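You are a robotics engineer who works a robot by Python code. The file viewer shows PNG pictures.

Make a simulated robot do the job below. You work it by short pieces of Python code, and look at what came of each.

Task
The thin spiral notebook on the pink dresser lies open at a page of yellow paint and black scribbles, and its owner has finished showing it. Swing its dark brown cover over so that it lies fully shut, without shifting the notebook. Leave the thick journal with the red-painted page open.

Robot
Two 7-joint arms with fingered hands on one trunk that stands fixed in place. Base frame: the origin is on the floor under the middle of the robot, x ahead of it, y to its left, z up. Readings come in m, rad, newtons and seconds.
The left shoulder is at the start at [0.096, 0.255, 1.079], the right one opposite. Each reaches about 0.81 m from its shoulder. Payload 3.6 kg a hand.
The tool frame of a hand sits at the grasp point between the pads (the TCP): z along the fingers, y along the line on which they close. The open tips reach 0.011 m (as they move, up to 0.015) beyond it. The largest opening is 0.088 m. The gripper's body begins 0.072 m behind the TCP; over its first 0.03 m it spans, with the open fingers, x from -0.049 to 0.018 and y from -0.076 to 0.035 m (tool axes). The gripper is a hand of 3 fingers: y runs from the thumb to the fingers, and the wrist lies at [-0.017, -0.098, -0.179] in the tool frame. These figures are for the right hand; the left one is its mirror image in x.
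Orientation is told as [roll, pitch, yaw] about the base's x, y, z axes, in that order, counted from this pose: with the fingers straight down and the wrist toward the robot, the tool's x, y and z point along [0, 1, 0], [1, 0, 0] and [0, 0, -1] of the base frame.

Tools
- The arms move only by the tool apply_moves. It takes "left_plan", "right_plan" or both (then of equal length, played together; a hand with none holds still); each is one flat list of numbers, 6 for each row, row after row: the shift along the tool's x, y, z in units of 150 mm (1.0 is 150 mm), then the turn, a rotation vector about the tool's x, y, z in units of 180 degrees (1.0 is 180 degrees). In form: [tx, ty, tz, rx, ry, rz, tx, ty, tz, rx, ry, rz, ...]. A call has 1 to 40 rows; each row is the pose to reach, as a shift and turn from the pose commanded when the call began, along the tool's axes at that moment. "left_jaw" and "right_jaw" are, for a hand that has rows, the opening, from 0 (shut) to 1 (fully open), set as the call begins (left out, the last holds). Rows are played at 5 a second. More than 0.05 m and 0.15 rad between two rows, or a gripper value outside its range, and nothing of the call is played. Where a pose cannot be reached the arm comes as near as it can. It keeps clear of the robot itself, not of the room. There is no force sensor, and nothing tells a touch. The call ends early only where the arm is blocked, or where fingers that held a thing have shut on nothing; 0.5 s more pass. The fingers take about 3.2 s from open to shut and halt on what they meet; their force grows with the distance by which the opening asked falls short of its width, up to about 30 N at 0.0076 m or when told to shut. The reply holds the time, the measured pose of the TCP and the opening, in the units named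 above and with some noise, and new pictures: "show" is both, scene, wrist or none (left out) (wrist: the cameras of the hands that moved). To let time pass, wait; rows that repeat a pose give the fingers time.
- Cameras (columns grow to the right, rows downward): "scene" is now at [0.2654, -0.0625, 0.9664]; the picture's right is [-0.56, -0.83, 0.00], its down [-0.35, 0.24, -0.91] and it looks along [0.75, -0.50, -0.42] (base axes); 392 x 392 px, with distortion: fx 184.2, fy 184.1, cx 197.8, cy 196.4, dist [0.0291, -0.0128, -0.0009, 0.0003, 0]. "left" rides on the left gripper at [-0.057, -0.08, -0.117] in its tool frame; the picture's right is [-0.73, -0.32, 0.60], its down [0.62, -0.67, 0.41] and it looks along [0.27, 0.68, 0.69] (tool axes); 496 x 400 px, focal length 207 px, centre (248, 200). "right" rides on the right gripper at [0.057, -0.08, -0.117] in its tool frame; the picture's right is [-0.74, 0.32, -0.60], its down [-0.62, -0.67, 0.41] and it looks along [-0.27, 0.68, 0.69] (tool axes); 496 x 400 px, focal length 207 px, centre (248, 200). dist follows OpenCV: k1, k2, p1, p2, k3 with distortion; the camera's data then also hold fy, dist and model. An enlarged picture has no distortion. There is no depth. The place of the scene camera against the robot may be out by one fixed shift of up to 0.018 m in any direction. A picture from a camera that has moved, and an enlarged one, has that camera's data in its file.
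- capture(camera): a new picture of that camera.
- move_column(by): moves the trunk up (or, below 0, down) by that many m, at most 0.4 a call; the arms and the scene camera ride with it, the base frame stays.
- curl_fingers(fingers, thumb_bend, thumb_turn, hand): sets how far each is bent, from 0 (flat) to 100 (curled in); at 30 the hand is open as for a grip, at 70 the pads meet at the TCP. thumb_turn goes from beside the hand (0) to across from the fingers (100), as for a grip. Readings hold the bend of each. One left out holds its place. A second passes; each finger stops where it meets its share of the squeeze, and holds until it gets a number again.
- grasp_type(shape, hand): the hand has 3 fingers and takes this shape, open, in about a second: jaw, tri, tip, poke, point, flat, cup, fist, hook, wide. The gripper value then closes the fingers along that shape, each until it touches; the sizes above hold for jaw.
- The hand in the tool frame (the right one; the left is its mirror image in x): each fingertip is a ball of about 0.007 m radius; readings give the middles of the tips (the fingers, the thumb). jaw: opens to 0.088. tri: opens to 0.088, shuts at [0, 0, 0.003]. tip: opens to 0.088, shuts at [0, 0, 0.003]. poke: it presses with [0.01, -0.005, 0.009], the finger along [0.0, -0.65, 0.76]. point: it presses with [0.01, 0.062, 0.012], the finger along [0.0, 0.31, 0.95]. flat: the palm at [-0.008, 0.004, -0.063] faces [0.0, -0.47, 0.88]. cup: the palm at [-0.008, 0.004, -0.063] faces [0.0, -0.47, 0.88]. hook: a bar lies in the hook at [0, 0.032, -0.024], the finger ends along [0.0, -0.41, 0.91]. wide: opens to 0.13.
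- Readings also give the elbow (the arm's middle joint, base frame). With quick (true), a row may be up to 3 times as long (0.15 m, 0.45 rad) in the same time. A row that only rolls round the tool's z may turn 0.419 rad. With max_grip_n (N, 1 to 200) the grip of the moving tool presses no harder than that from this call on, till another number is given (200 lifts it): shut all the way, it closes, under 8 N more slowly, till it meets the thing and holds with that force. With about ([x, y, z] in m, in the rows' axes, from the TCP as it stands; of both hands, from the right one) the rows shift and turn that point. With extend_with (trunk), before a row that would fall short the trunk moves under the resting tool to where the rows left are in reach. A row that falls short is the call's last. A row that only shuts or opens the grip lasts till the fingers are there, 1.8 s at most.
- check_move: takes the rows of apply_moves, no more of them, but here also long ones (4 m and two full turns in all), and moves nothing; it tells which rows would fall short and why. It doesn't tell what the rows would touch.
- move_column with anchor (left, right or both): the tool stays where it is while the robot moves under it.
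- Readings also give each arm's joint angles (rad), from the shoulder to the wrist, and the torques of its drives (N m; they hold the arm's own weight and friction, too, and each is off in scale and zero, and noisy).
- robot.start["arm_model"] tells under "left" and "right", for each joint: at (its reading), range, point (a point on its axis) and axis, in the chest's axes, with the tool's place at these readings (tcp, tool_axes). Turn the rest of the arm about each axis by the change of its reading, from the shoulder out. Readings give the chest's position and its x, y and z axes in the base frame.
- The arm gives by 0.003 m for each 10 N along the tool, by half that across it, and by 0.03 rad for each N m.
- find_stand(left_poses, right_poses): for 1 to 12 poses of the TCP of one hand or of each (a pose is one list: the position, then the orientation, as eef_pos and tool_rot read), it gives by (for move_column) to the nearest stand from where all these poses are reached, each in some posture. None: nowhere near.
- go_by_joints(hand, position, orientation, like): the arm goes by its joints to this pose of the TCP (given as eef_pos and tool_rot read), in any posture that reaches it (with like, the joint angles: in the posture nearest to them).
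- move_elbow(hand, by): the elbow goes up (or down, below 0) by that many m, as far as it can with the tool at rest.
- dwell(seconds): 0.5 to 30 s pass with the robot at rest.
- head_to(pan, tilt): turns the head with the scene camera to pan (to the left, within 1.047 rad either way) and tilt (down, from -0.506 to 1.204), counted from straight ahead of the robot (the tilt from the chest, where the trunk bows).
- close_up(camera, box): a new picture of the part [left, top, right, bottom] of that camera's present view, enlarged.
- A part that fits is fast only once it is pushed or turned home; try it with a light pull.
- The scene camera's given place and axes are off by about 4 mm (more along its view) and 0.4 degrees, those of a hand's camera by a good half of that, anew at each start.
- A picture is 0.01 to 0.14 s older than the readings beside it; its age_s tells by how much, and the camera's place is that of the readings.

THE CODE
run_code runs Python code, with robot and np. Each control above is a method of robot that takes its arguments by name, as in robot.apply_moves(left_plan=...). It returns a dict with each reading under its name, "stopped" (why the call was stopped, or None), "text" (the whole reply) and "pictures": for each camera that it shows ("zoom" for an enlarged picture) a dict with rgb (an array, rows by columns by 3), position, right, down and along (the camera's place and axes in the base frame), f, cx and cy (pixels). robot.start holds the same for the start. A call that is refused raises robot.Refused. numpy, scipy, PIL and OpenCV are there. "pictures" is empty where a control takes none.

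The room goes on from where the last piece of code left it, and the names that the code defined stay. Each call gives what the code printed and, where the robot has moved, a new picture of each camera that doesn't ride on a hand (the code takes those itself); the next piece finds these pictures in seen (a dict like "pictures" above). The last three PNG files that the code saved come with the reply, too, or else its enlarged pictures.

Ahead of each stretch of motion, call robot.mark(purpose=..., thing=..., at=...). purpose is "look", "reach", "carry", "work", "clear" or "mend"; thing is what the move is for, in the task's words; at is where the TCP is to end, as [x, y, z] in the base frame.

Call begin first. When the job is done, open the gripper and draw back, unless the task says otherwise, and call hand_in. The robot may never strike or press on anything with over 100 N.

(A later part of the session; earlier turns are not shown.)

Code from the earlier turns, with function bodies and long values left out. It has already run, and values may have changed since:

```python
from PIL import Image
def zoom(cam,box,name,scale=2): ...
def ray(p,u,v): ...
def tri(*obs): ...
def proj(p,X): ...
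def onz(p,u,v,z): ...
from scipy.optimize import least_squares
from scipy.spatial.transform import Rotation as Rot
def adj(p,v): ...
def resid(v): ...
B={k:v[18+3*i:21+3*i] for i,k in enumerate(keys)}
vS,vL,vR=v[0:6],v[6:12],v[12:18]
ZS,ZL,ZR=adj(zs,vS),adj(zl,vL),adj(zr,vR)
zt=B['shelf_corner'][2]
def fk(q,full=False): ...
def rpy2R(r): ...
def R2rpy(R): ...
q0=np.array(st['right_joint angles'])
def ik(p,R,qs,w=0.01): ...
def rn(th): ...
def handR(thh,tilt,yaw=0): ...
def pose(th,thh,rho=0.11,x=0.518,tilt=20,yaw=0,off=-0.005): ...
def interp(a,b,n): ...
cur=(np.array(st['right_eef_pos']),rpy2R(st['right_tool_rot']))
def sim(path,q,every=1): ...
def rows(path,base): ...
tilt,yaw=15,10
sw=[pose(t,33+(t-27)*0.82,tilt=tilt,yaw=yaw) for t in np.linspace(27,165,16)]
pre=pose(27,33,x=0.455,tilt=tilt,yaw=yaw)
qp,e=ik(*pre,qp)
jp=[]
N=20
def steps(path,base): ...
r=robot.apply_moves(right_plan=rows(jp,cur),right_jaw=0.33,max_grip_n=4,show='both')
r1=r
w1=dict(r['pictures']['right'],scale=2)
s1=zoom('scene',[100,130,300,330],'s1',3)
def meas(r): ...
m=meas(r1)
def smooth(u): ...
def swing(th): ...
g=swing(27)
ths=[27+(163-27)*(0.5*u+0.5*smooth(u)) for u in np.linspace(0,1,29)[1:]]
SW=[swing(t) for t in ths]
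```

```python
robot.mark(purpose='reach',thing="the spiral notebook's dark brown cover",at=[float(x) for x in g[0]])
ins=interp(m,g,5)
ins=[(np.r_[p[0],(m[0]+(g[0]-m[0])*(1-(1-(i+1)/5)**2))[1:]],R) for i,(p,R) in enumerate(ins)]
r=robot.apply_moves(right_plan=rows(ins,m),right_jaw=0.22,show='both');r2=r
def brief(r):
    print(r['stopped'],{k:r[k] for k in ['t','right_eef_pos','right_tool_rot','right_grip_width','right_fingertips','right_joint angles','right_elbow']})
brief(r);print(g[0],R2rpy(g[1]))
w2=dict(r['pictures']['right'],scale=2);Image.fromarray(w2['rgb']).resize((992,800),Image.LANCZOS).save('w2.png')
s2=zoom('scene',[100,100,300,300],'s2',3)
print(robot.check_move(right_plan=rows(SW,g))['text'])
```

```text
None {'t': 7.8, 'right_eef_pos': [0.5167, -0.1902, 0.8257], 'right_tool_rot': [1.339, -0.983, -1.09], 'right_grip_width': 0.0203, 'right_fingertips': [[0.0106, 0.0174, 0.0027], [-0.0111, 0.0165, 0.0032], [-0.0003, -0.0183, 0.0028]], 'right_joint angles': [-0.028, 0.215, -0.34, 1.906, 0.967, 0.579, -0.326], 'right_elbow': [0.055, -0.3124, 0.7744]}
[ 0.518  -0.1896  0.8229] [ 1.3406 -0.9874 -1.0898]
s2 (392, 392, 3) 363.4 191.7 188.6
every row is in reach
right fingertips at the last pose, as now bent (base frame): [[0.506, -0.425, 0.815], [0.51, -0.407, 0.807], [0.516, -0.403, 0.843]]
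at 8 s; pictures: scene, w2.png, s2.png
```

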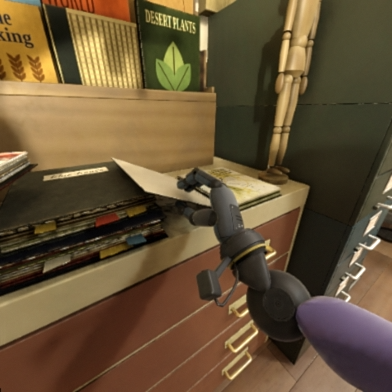

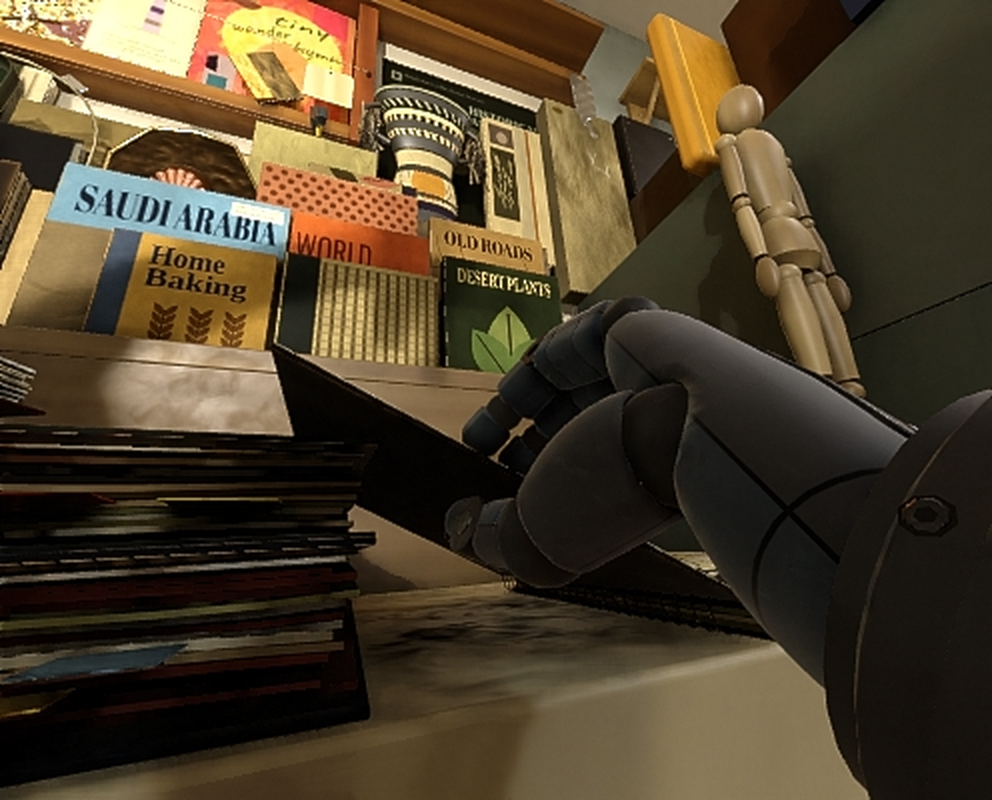

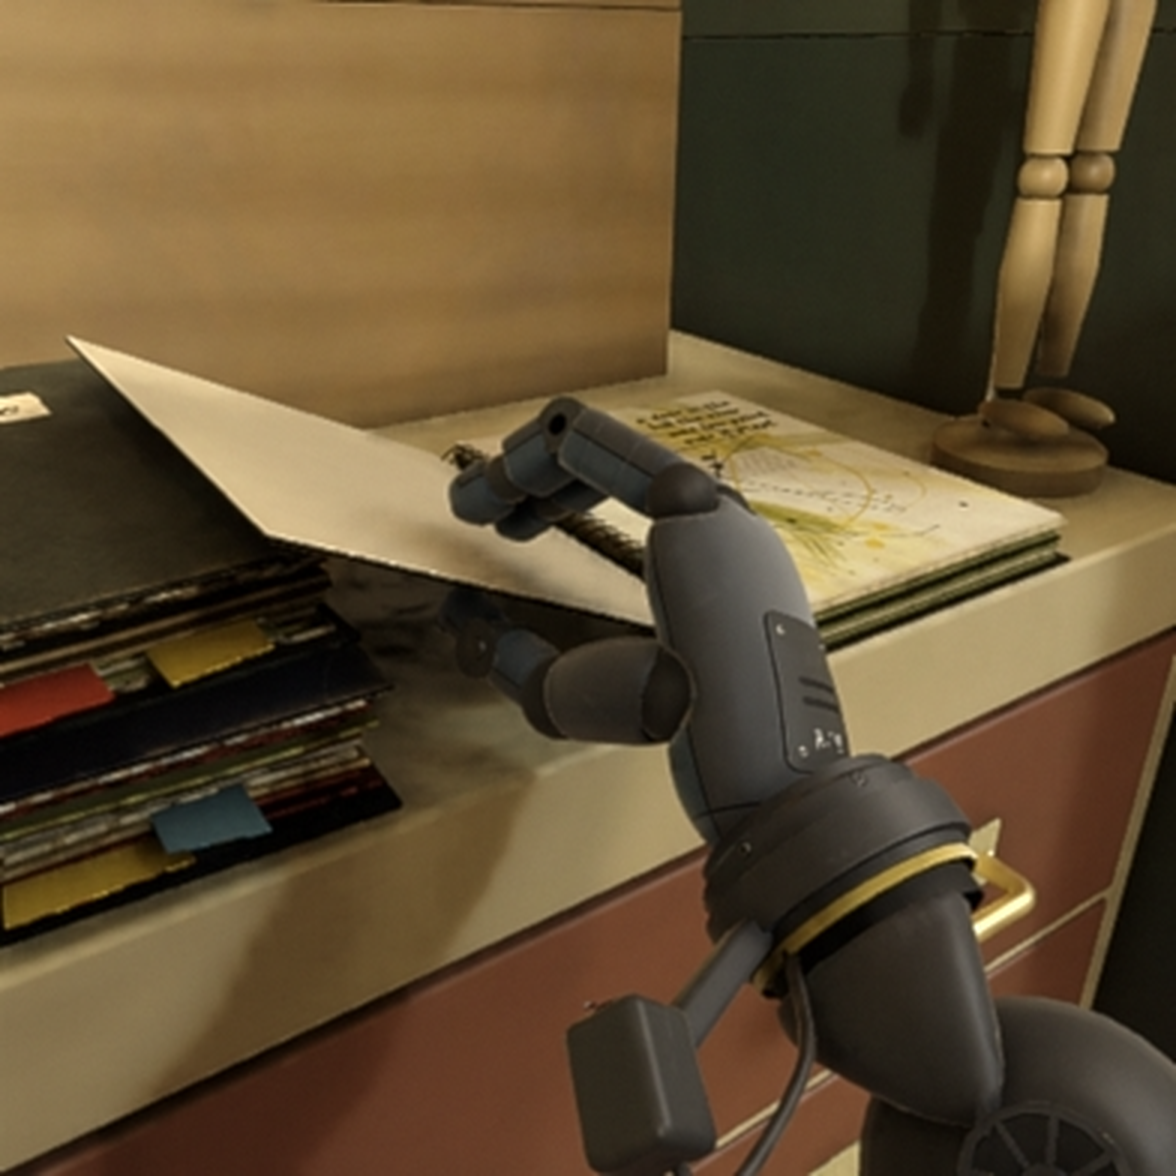

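```python
robot.mark(purpose='work',thing="the spiral notebook's dark brown cover",at=[float(x) for x in SW[-1][0]])
r=robot.apply_moves(right_plan=rows(SW[:13],g),show='both');r3=r
brief(r);print(SW[12][0],ths[12])
w3=dict(r['pictures']['right'],scale=2);Image.fromarray(w3['rgb']).resize((992,800),Image.LANCZOS).save('w3.png')
s3=zoom('scene',[100,100,300,300],'s3',3)
l3=zoom('left',[296,90,496,290],'l3',2)
for k in ['page_front_h','page_front_r','page_back_r','cov_back_h','cov_front_h']:
    print(k,proj(w3,B[k]).round(0),proj(adj(s3,vS),B[k]).round(0),proj(adj(l3,vL),B[k]).round(0))
```

```text
None {'t': 10.8, 'right_eef_pos': [0.5172, -0.2735, 0.9017], 'right_tool_rot': [1.741, -0.028, -1.537], 'right_grip_width': 0.0215, 'right_fingertips': [[0.0106, 0.0174, 0.0027], [-0.0111, 0.0165, 0.0032], [-0.0003, -0.0183, 0.0028]], 'right_joint angles': [0.108, 0.239, -0.422, 2.154, 1.777, 1.114, -0.278], 'right_elbow': [0.0935, -0.3135, 0.7717]}
[ 0.518  -0.2738  0.902 ] 88.93476676384839
s3 (392, 392, 3) 363.4 191.7 188.6
l3 (400, 496, 3) 414.4 0.0 220.0
page_front_h [777. 606.] [768. 621.] [892. 511.]
page_front_r [755. 345.] [1070.  516.] [1338.  252.]
page_back_r [555. 471.] [719. 387.] [785.  46.]
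cov_back_h [499. 657.] [438. 454.] [503. 262.]
cov_front_h [797. 643.] [748. 645.] [872. 534.]
at 11 s; pictures: scene, w3.png, s3.png, l3.png
```

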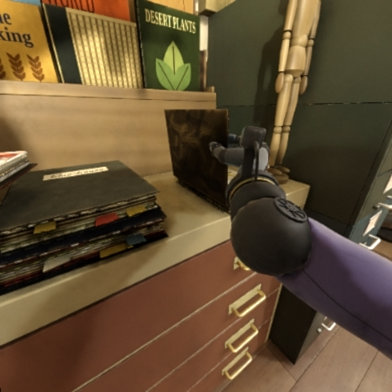

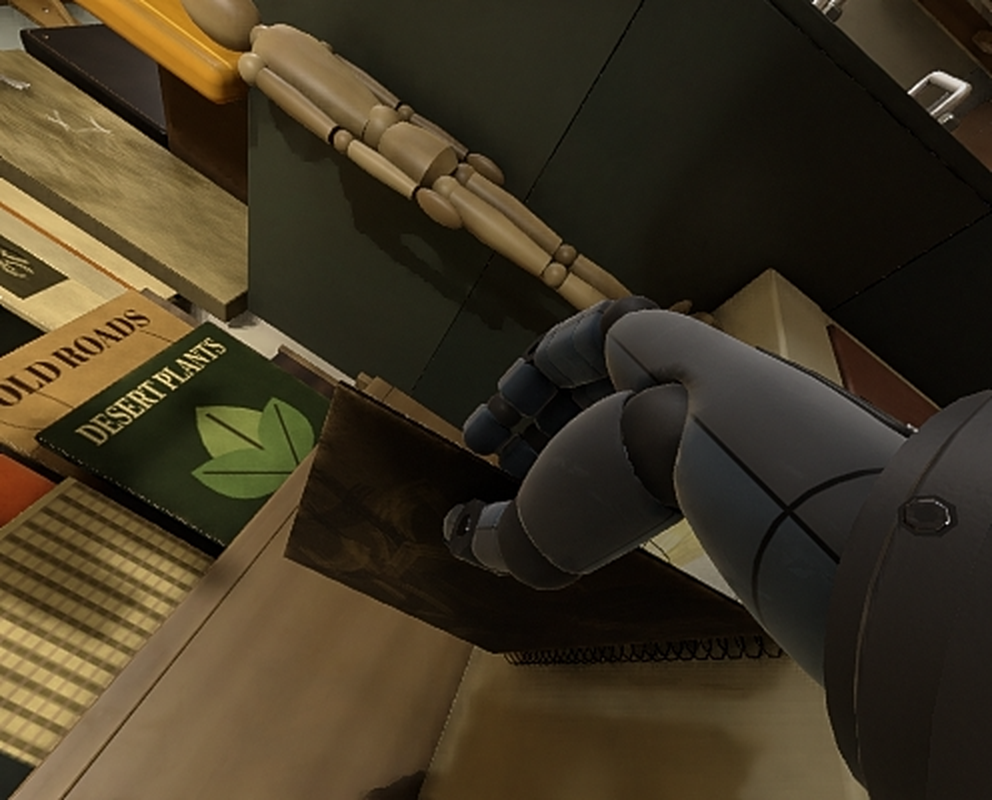

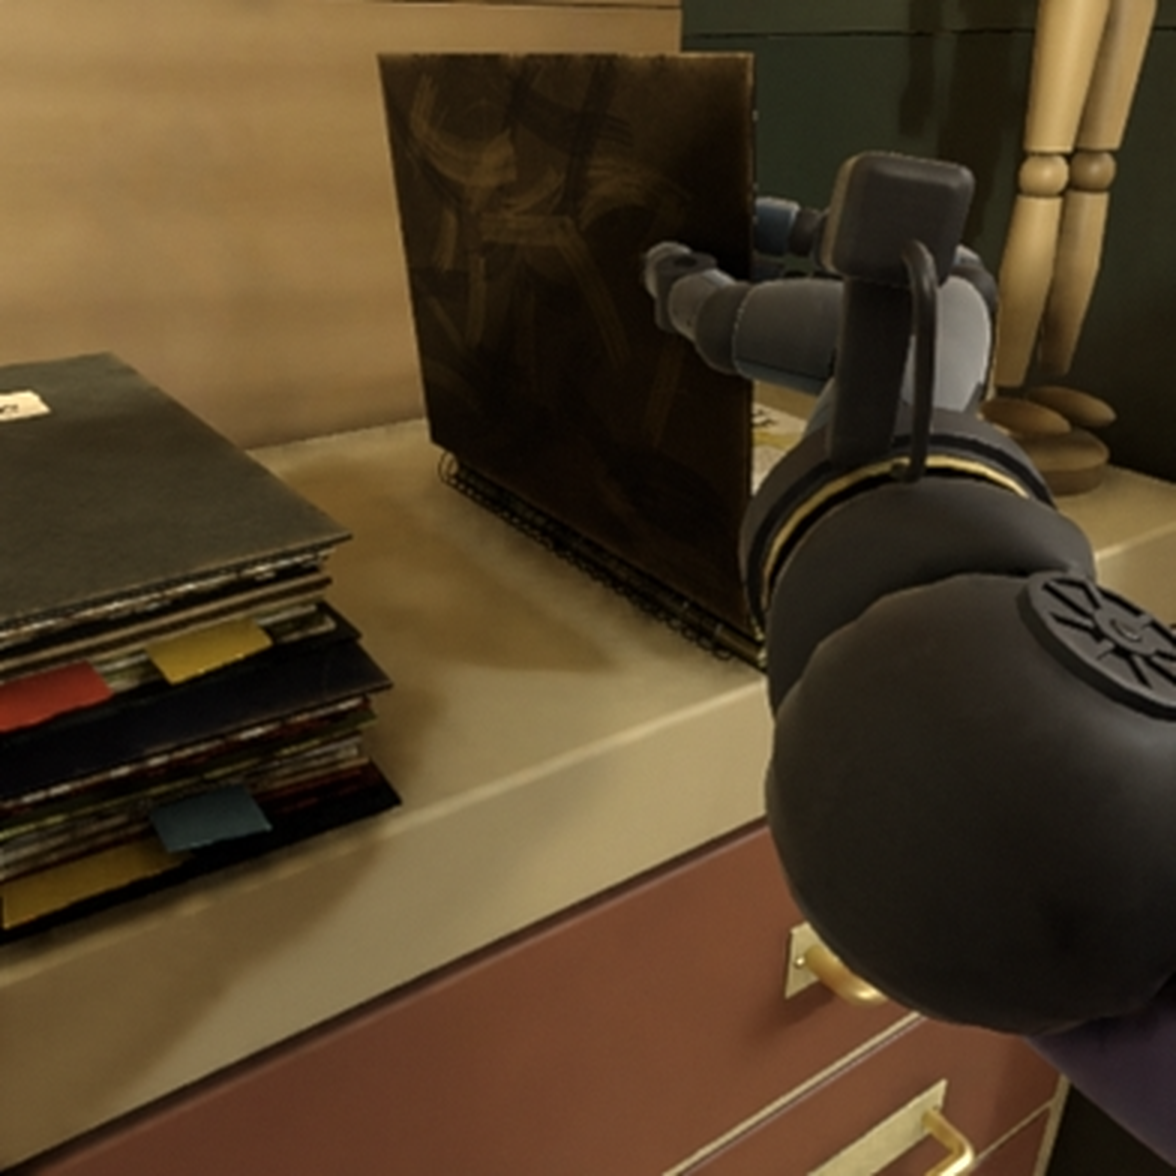

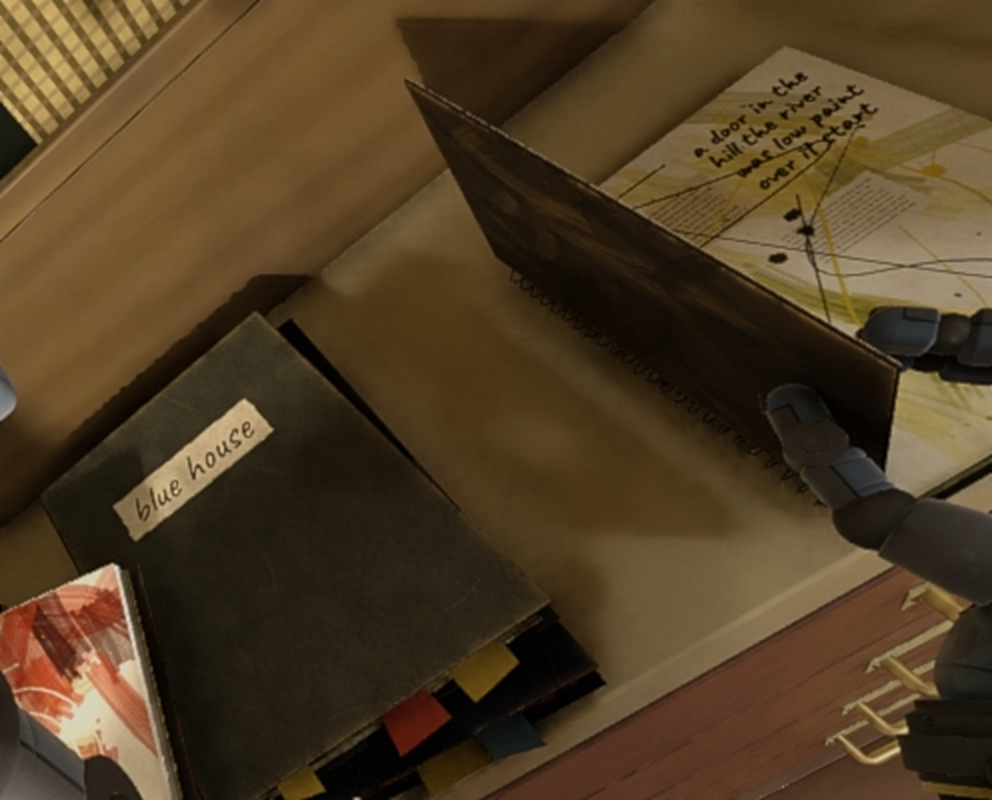

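```python
robot.mark(purpose='work',thing="the spiral notebook's dark brown cover",at=[float(x) for x in SW[-1][0]])
r=robot.apply_moves(right_plan=rows(SW[13:],SW[12]),show='both');r4=r
brief(r);print(SW[-1][0])
w4=dict(r['pictures']['right'],scale=2);Image.fromarray(w4['rgb']).resize((992,800),Image.LANCZOS).save('w4.png')
s4=zoom('scene',[160,120,310,270],'s4',3)
l4=zoom('left',[296,90,496,290],'l4',2)
m=meas(r)
for t in r['right_fingertips']: print(m[0]+m[1]@t)
e=SW[-1]
out=[(e[0]+np.array(d),e[1]) for d in [(-.005,0,-.001),(-.012,0,-.003),(-.02,0,-.005),(-.03,0,-.005),(-.043,-.003,-.005),(-.06,-.008,-.005),(-.078,-.014,-.005),(-.092,-.018,-.005),(-.10,-.02,-.005)]]
print(robot.check_move(right_plan=rows(out,e))['text'])
sim(out,np.array(r['right_joint angles']),4)
```

```text
None {'t': 14.3, 'right_eef_pos': [0.5097, -0.4098, 0.8279], 'right_tool_rot': [1.2, 1.104, -2.174], 'right_grip_width': 0.0195, 'right_fingertips': [[0.0106, 0.0169, 0.0045], [-0.0103, 0.0175, 0.005], [-0.0003, -0.0183, 0.0028]], 'right_joint angles': [0.222, 0.065, 0.175, 2.267, 2.861, 1.522, -0.234], 'right_elbow': [0.1314, -0.2787, 0.7687]}
[ 0.511  -0.4086  0.8263]
s4 (392, 392, 3) 483.4 99.6 199.3
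l4 (400, 496, 3) 414.4 0.0 220.0
[ 0.5078 -0.4267  0.8165]
[ 0.5118 -0.4084  0.8071]
[ 0.5171 -0.4035  0.8437]
right hand would fall short: row 6, 7, 8, 9 (row 6: the arm would meet the robot's body; short by 0.017 m and 0.0 rad; the last pose is in reach with the trunk moved by 0.05 m; with extend_with the robot looks for a place from which the rows are in reach)
right fingertips at the last pose, as now bent (base frame): [[0.407, -0.444, 0.81], [0.411, -0.427, 0.802], [0.416, -0.422, 0.837]]
0 [ 0.506 -0.409  0.825] [ 0.22  0.01  0.2   2.26  2.84  1.5  -0.28] 0.0 el [ 0.13 -0.26  0.77] wr [ 0.36 -0.31  0.93] cam [ 0.41 -0.4   0.94]
4 [ 0.468 -0.412  0.821] [ 0.15 -0.15  0.32  2.37  2.84  1.44 -0.46] 0.0 el [ 0.11 -0.22  0.77] wr [ 0.33 -0.31  0.93] cam [ 0.37 -0.4   0.94]
8 [ 0.411 -0.429  0.821] [ 0.12 -0.38  0.5   2.49  2.84  1.36 -0.71] 0.069 el [ 0.1  -0.15  0.78] wr [ 0.28 -0.32  0.93] cam [ 0.31 -0.42  0.94]
at 14 s; pictures: scene, w4.png, s4.png, l4.png
```

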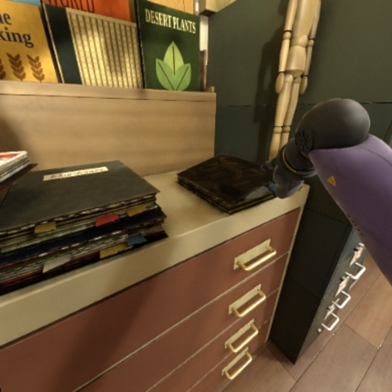

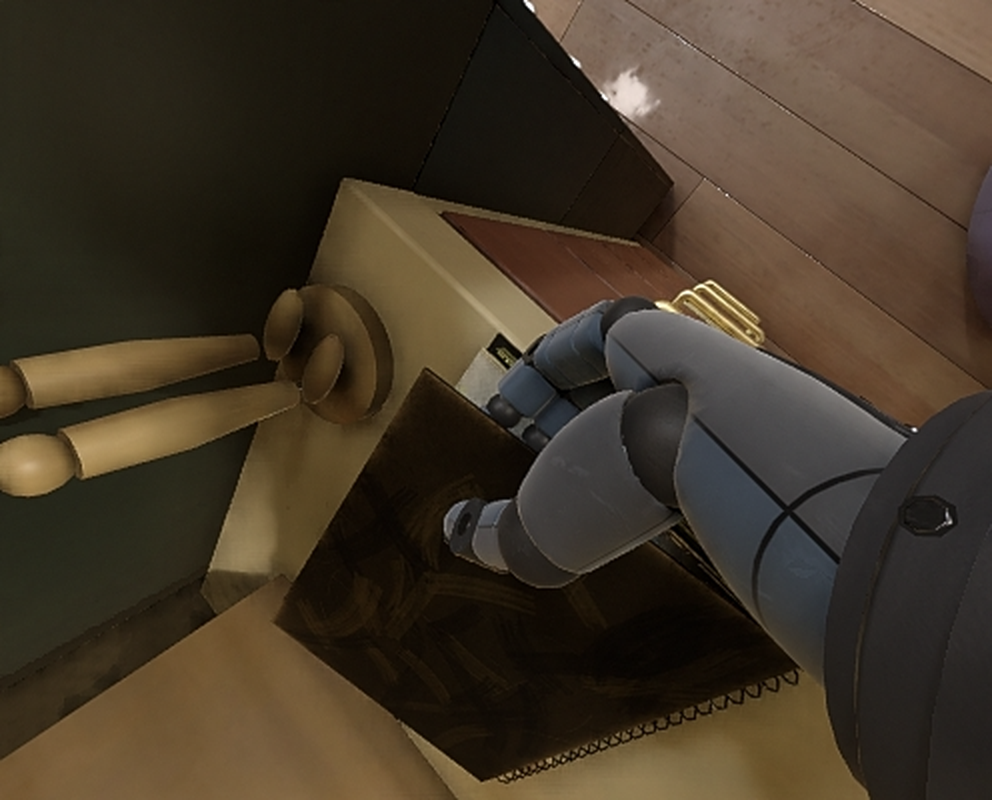

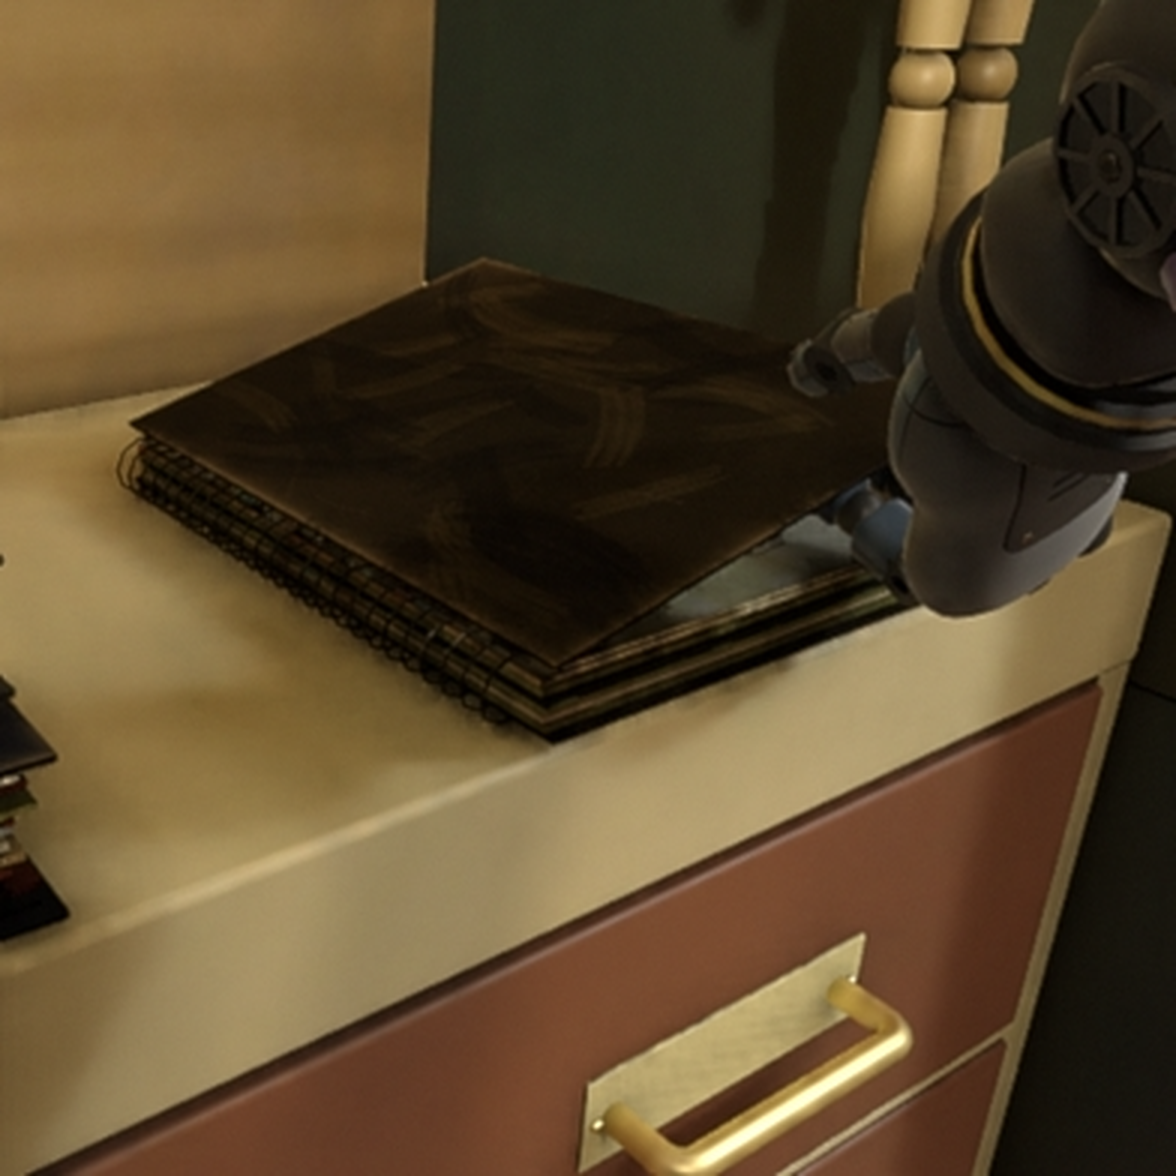

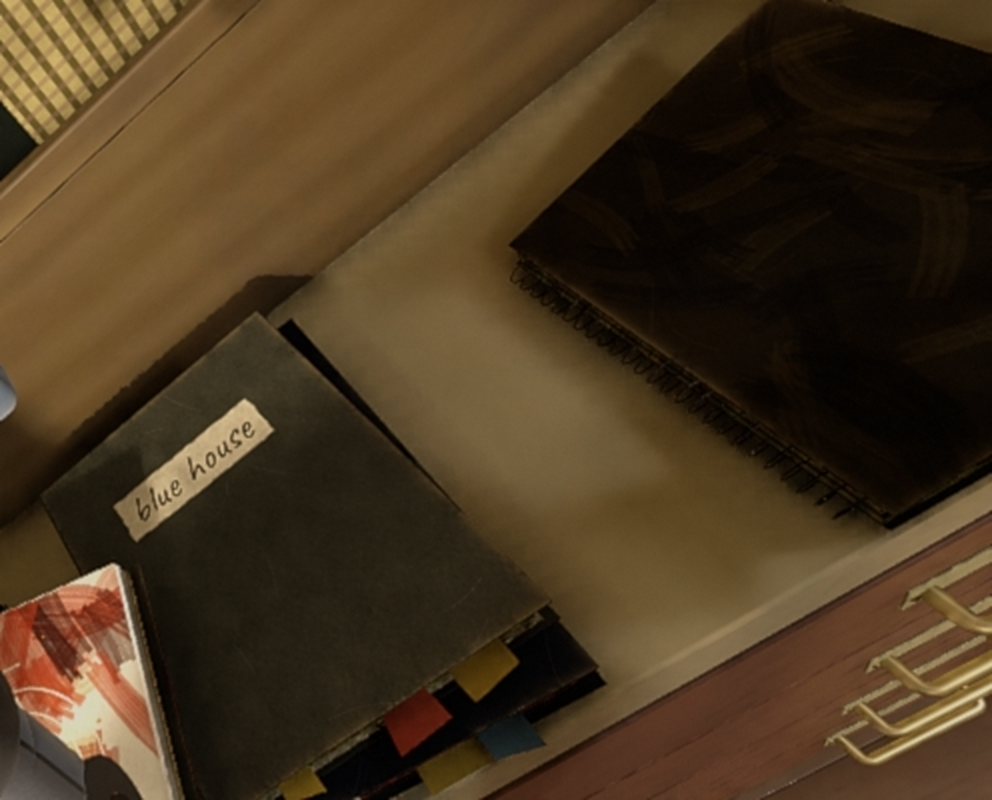

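```python
out1=[(e[0]+np.array(d),handR(a,t,10)) for d,a,t in [((-.004,0,-.002),155,-15),((-.010,0,-.005),154,-15),((-.017,0,-.007),153,-14),((-.025,-.001,-.008),151,-13),((-.034,-.002,-.008),148,-11),((-.044,-.003,-.008),144,-9)]]
fin=(np.array([0.39,-0.41,0.81]),handR(105,0,10))
out2=interp(out1[-1],fin,7)
print(steps(out1+out2,e))
c=robot.check_move(right_plan=rows(out1+out2,e))['text'];print(c)
if c.startswith('every row'):
    robot.mark(purpose='clear',thing="the spiral notebook's dark brown cover",at=[float(x) for x in fin[0]])
    r=robot.apply_moves(right_plan=rows(out1,e),show='both');r5=r;brief(r)
    w5=dict(r['pictures']['right'],scale=2);Image.fromarray(w5['rgb']).resize((992,800),Image.LANCZOS).save('w5.png')
    s5=zoom('scene',[160,120,310,270],'s5',3)
```

```text
(np.float64(0.011065461865031172), 0.10343070104403929)
every row is in reach
right fingertips at the last pose, as now bent (base frame): [[0.391, -0.429, 0.816], [0.394, -0.424, 0.797], [0.39, -0.392, 0.815]]
None {'t': 15.9, 'right_eef_pos': [0.4666, -0.4119, 0.8182], 'right_tool_rot': [1.518, 0.957, -1.841], 'right_grip_width': 0.0206, 'right_fingertips': [[0.01, 0.0174, 0.0039], [-0.0099, 0.0166, 0.0032], [-0.0003, -0.0183, 0.0028]], 'right_joint angles': [-0.07, 0.215, 0.082, 2.36, 2.744, 1.274, -0.063], 'right_elbow': [0.0413, -0.3243, 0.779]}
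s5 (392, 392, 3) 483.4 99.6 199.3
at 16 s; pictures: scene, w5.png, s5.png
```

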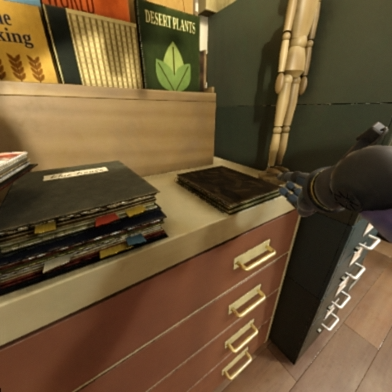

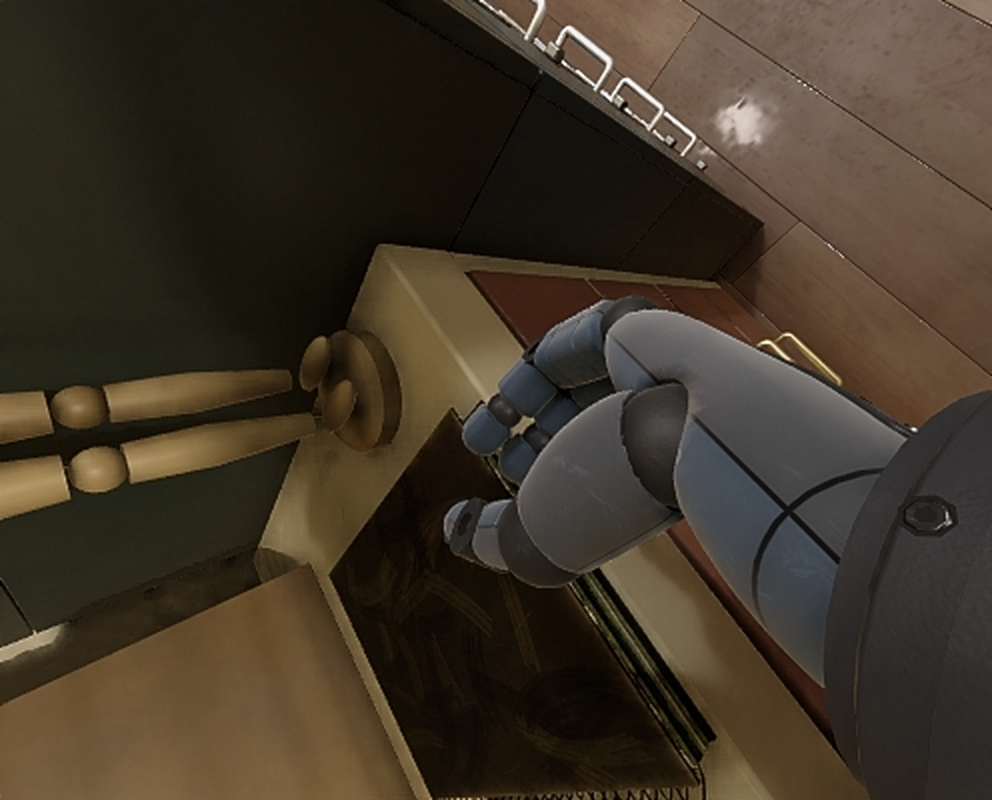

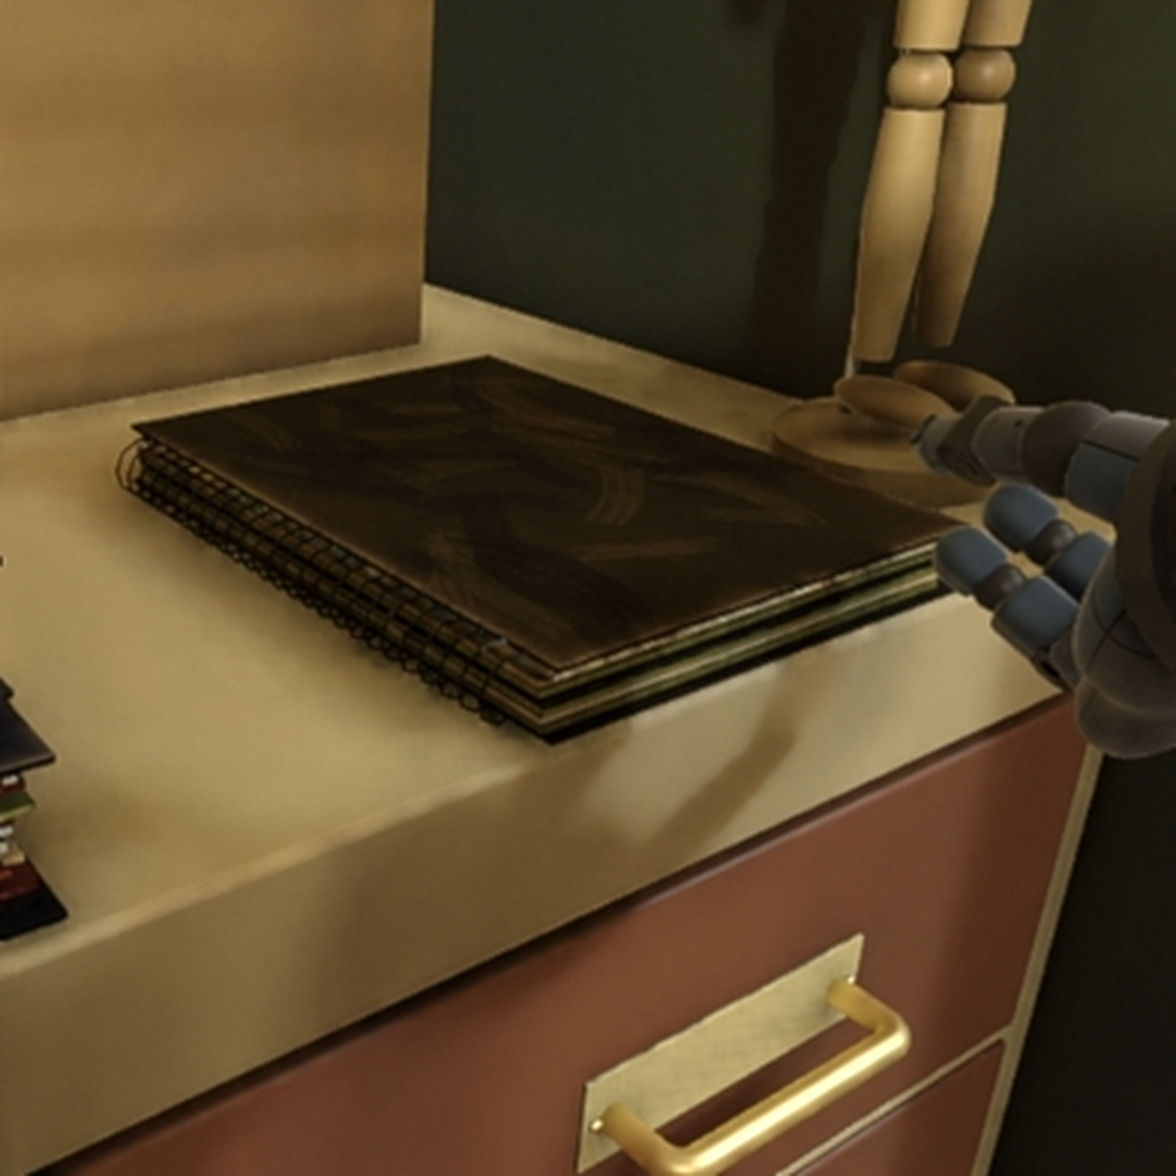

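```python
robot.mark(purpose='clear',thing="the spiral notebook",at=[float(x) for x in fin[0]])
out2=interp(out1[-1],fin,9)
r=robot.apply_moves(right_plan=rows(out2,out1[-1]),right_jaw=1.0,show='both');r6=r;brief(r)
s6=zoom('scene',[100,100,300,260],'s6',3)
p=robot.capture(camera='left')['pictures']['left'];Image.fromarray(p['rgb']).resize((992,800),Image.LANCZOS).save('l6.png')
for uv in [(763,790),(1070,674)]:
    X=onz(ZS,*uv,zt);print(X,proj(adj(s6,vS),X))
```

```text
None {'t': 18.0, 'right_eef_pos': [0.3886, -0.4101, 0.8111], 'right_tool_rot': [1.748, 0.262, -1.574], 'right_grip_width': 0.0878, 'right_fingertips': [[0.0091, 0.0504, 0.0037], [-0.0097, 0.0511, 0.0038], [0.0003, -0.0516, 0.0003]], 'right_joint angles': [-0.485, 0.215, 0.052, 2.239, 1.778, 0.759, 0.323], 'right_elbow': [-0.0776, -0.3225, 0.8247]}
s6 (392, 392, 3) 363.8 191.7 227.7
[ 0.4946 -0.2873  0.7656] [763.7822 790.2197]
[ 0.4938 -0.4625  0.7656] [1070.1738  674.6709]
at 18 s; pictures: scene, s6.png, l6.png
```

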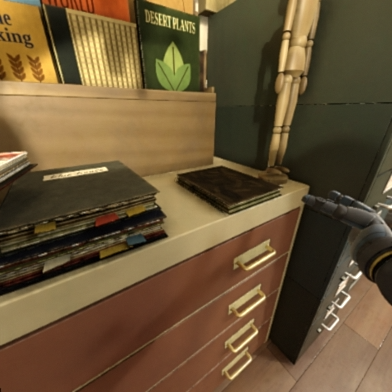

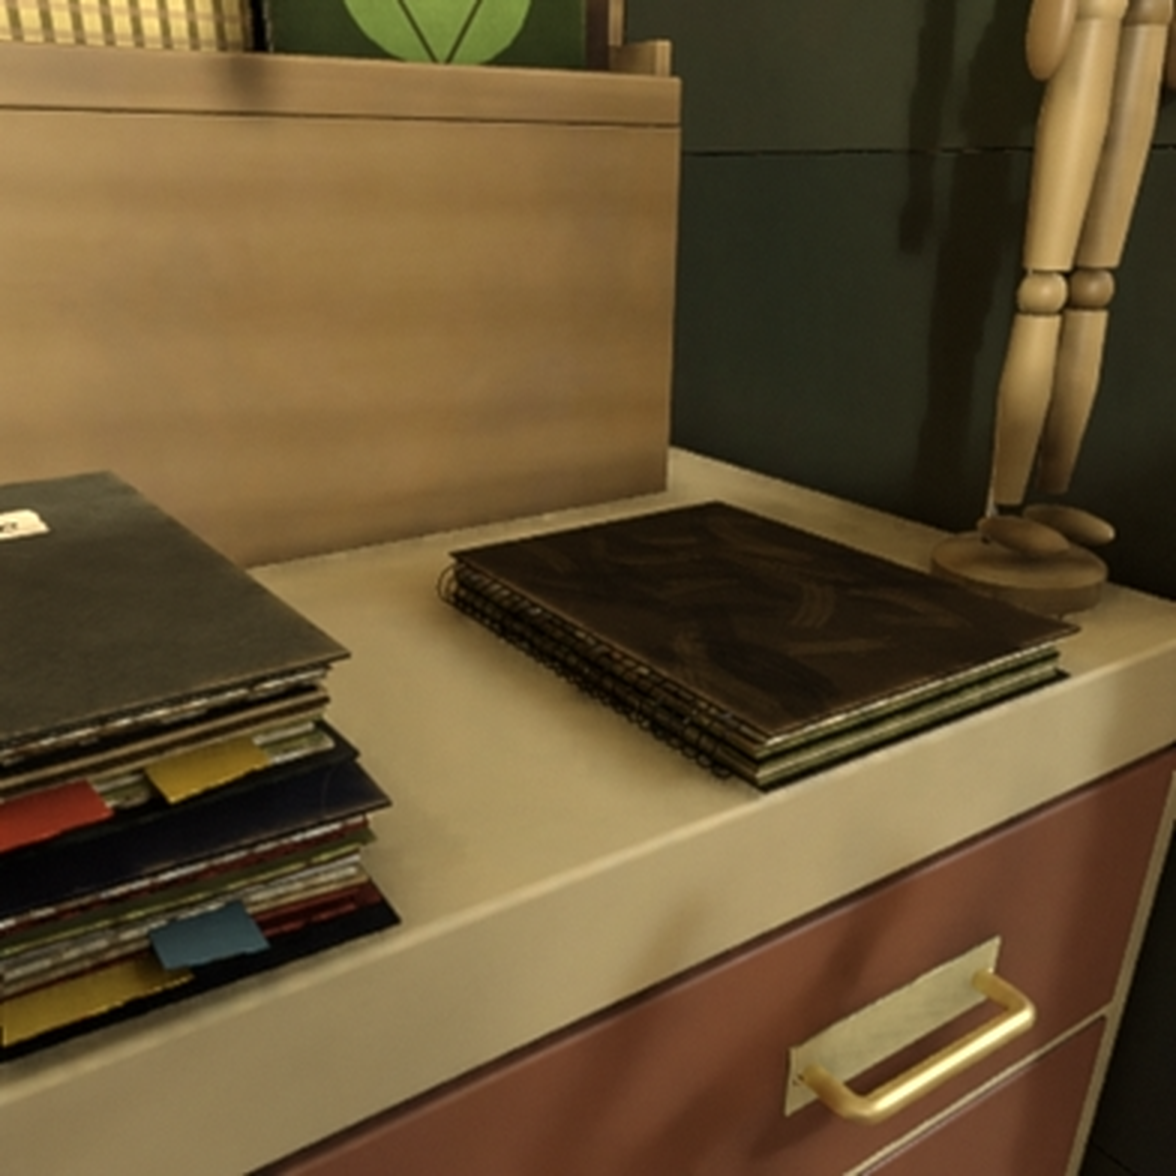

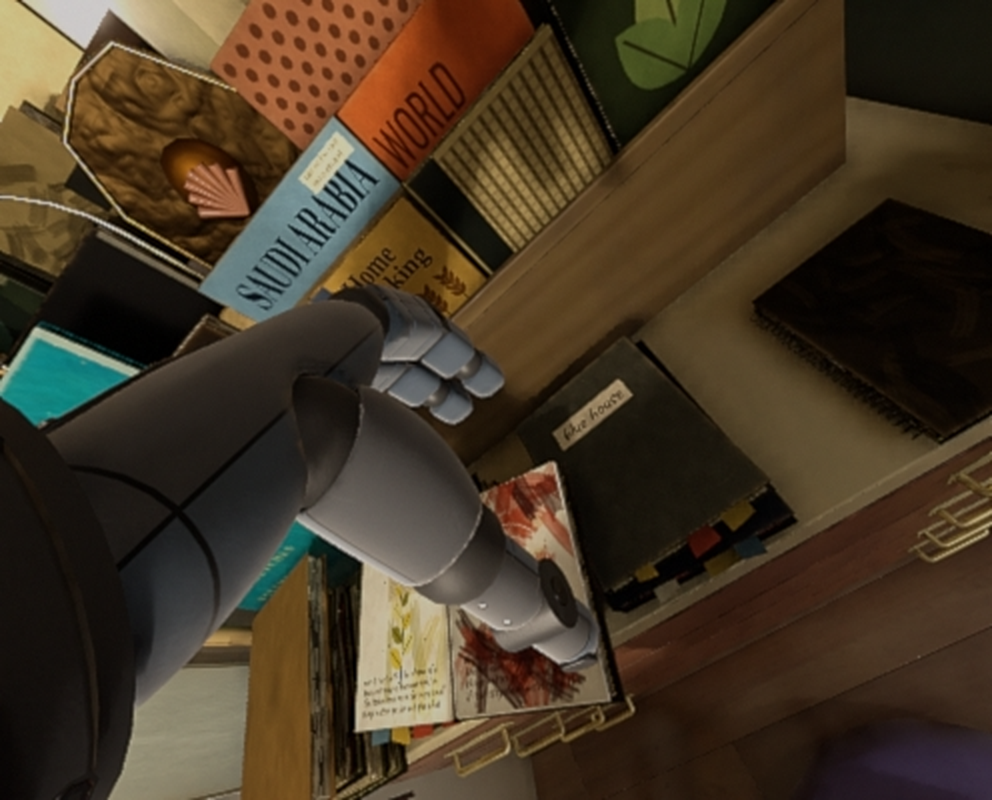

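Request:
hand_in()

```text
Handed in.
```

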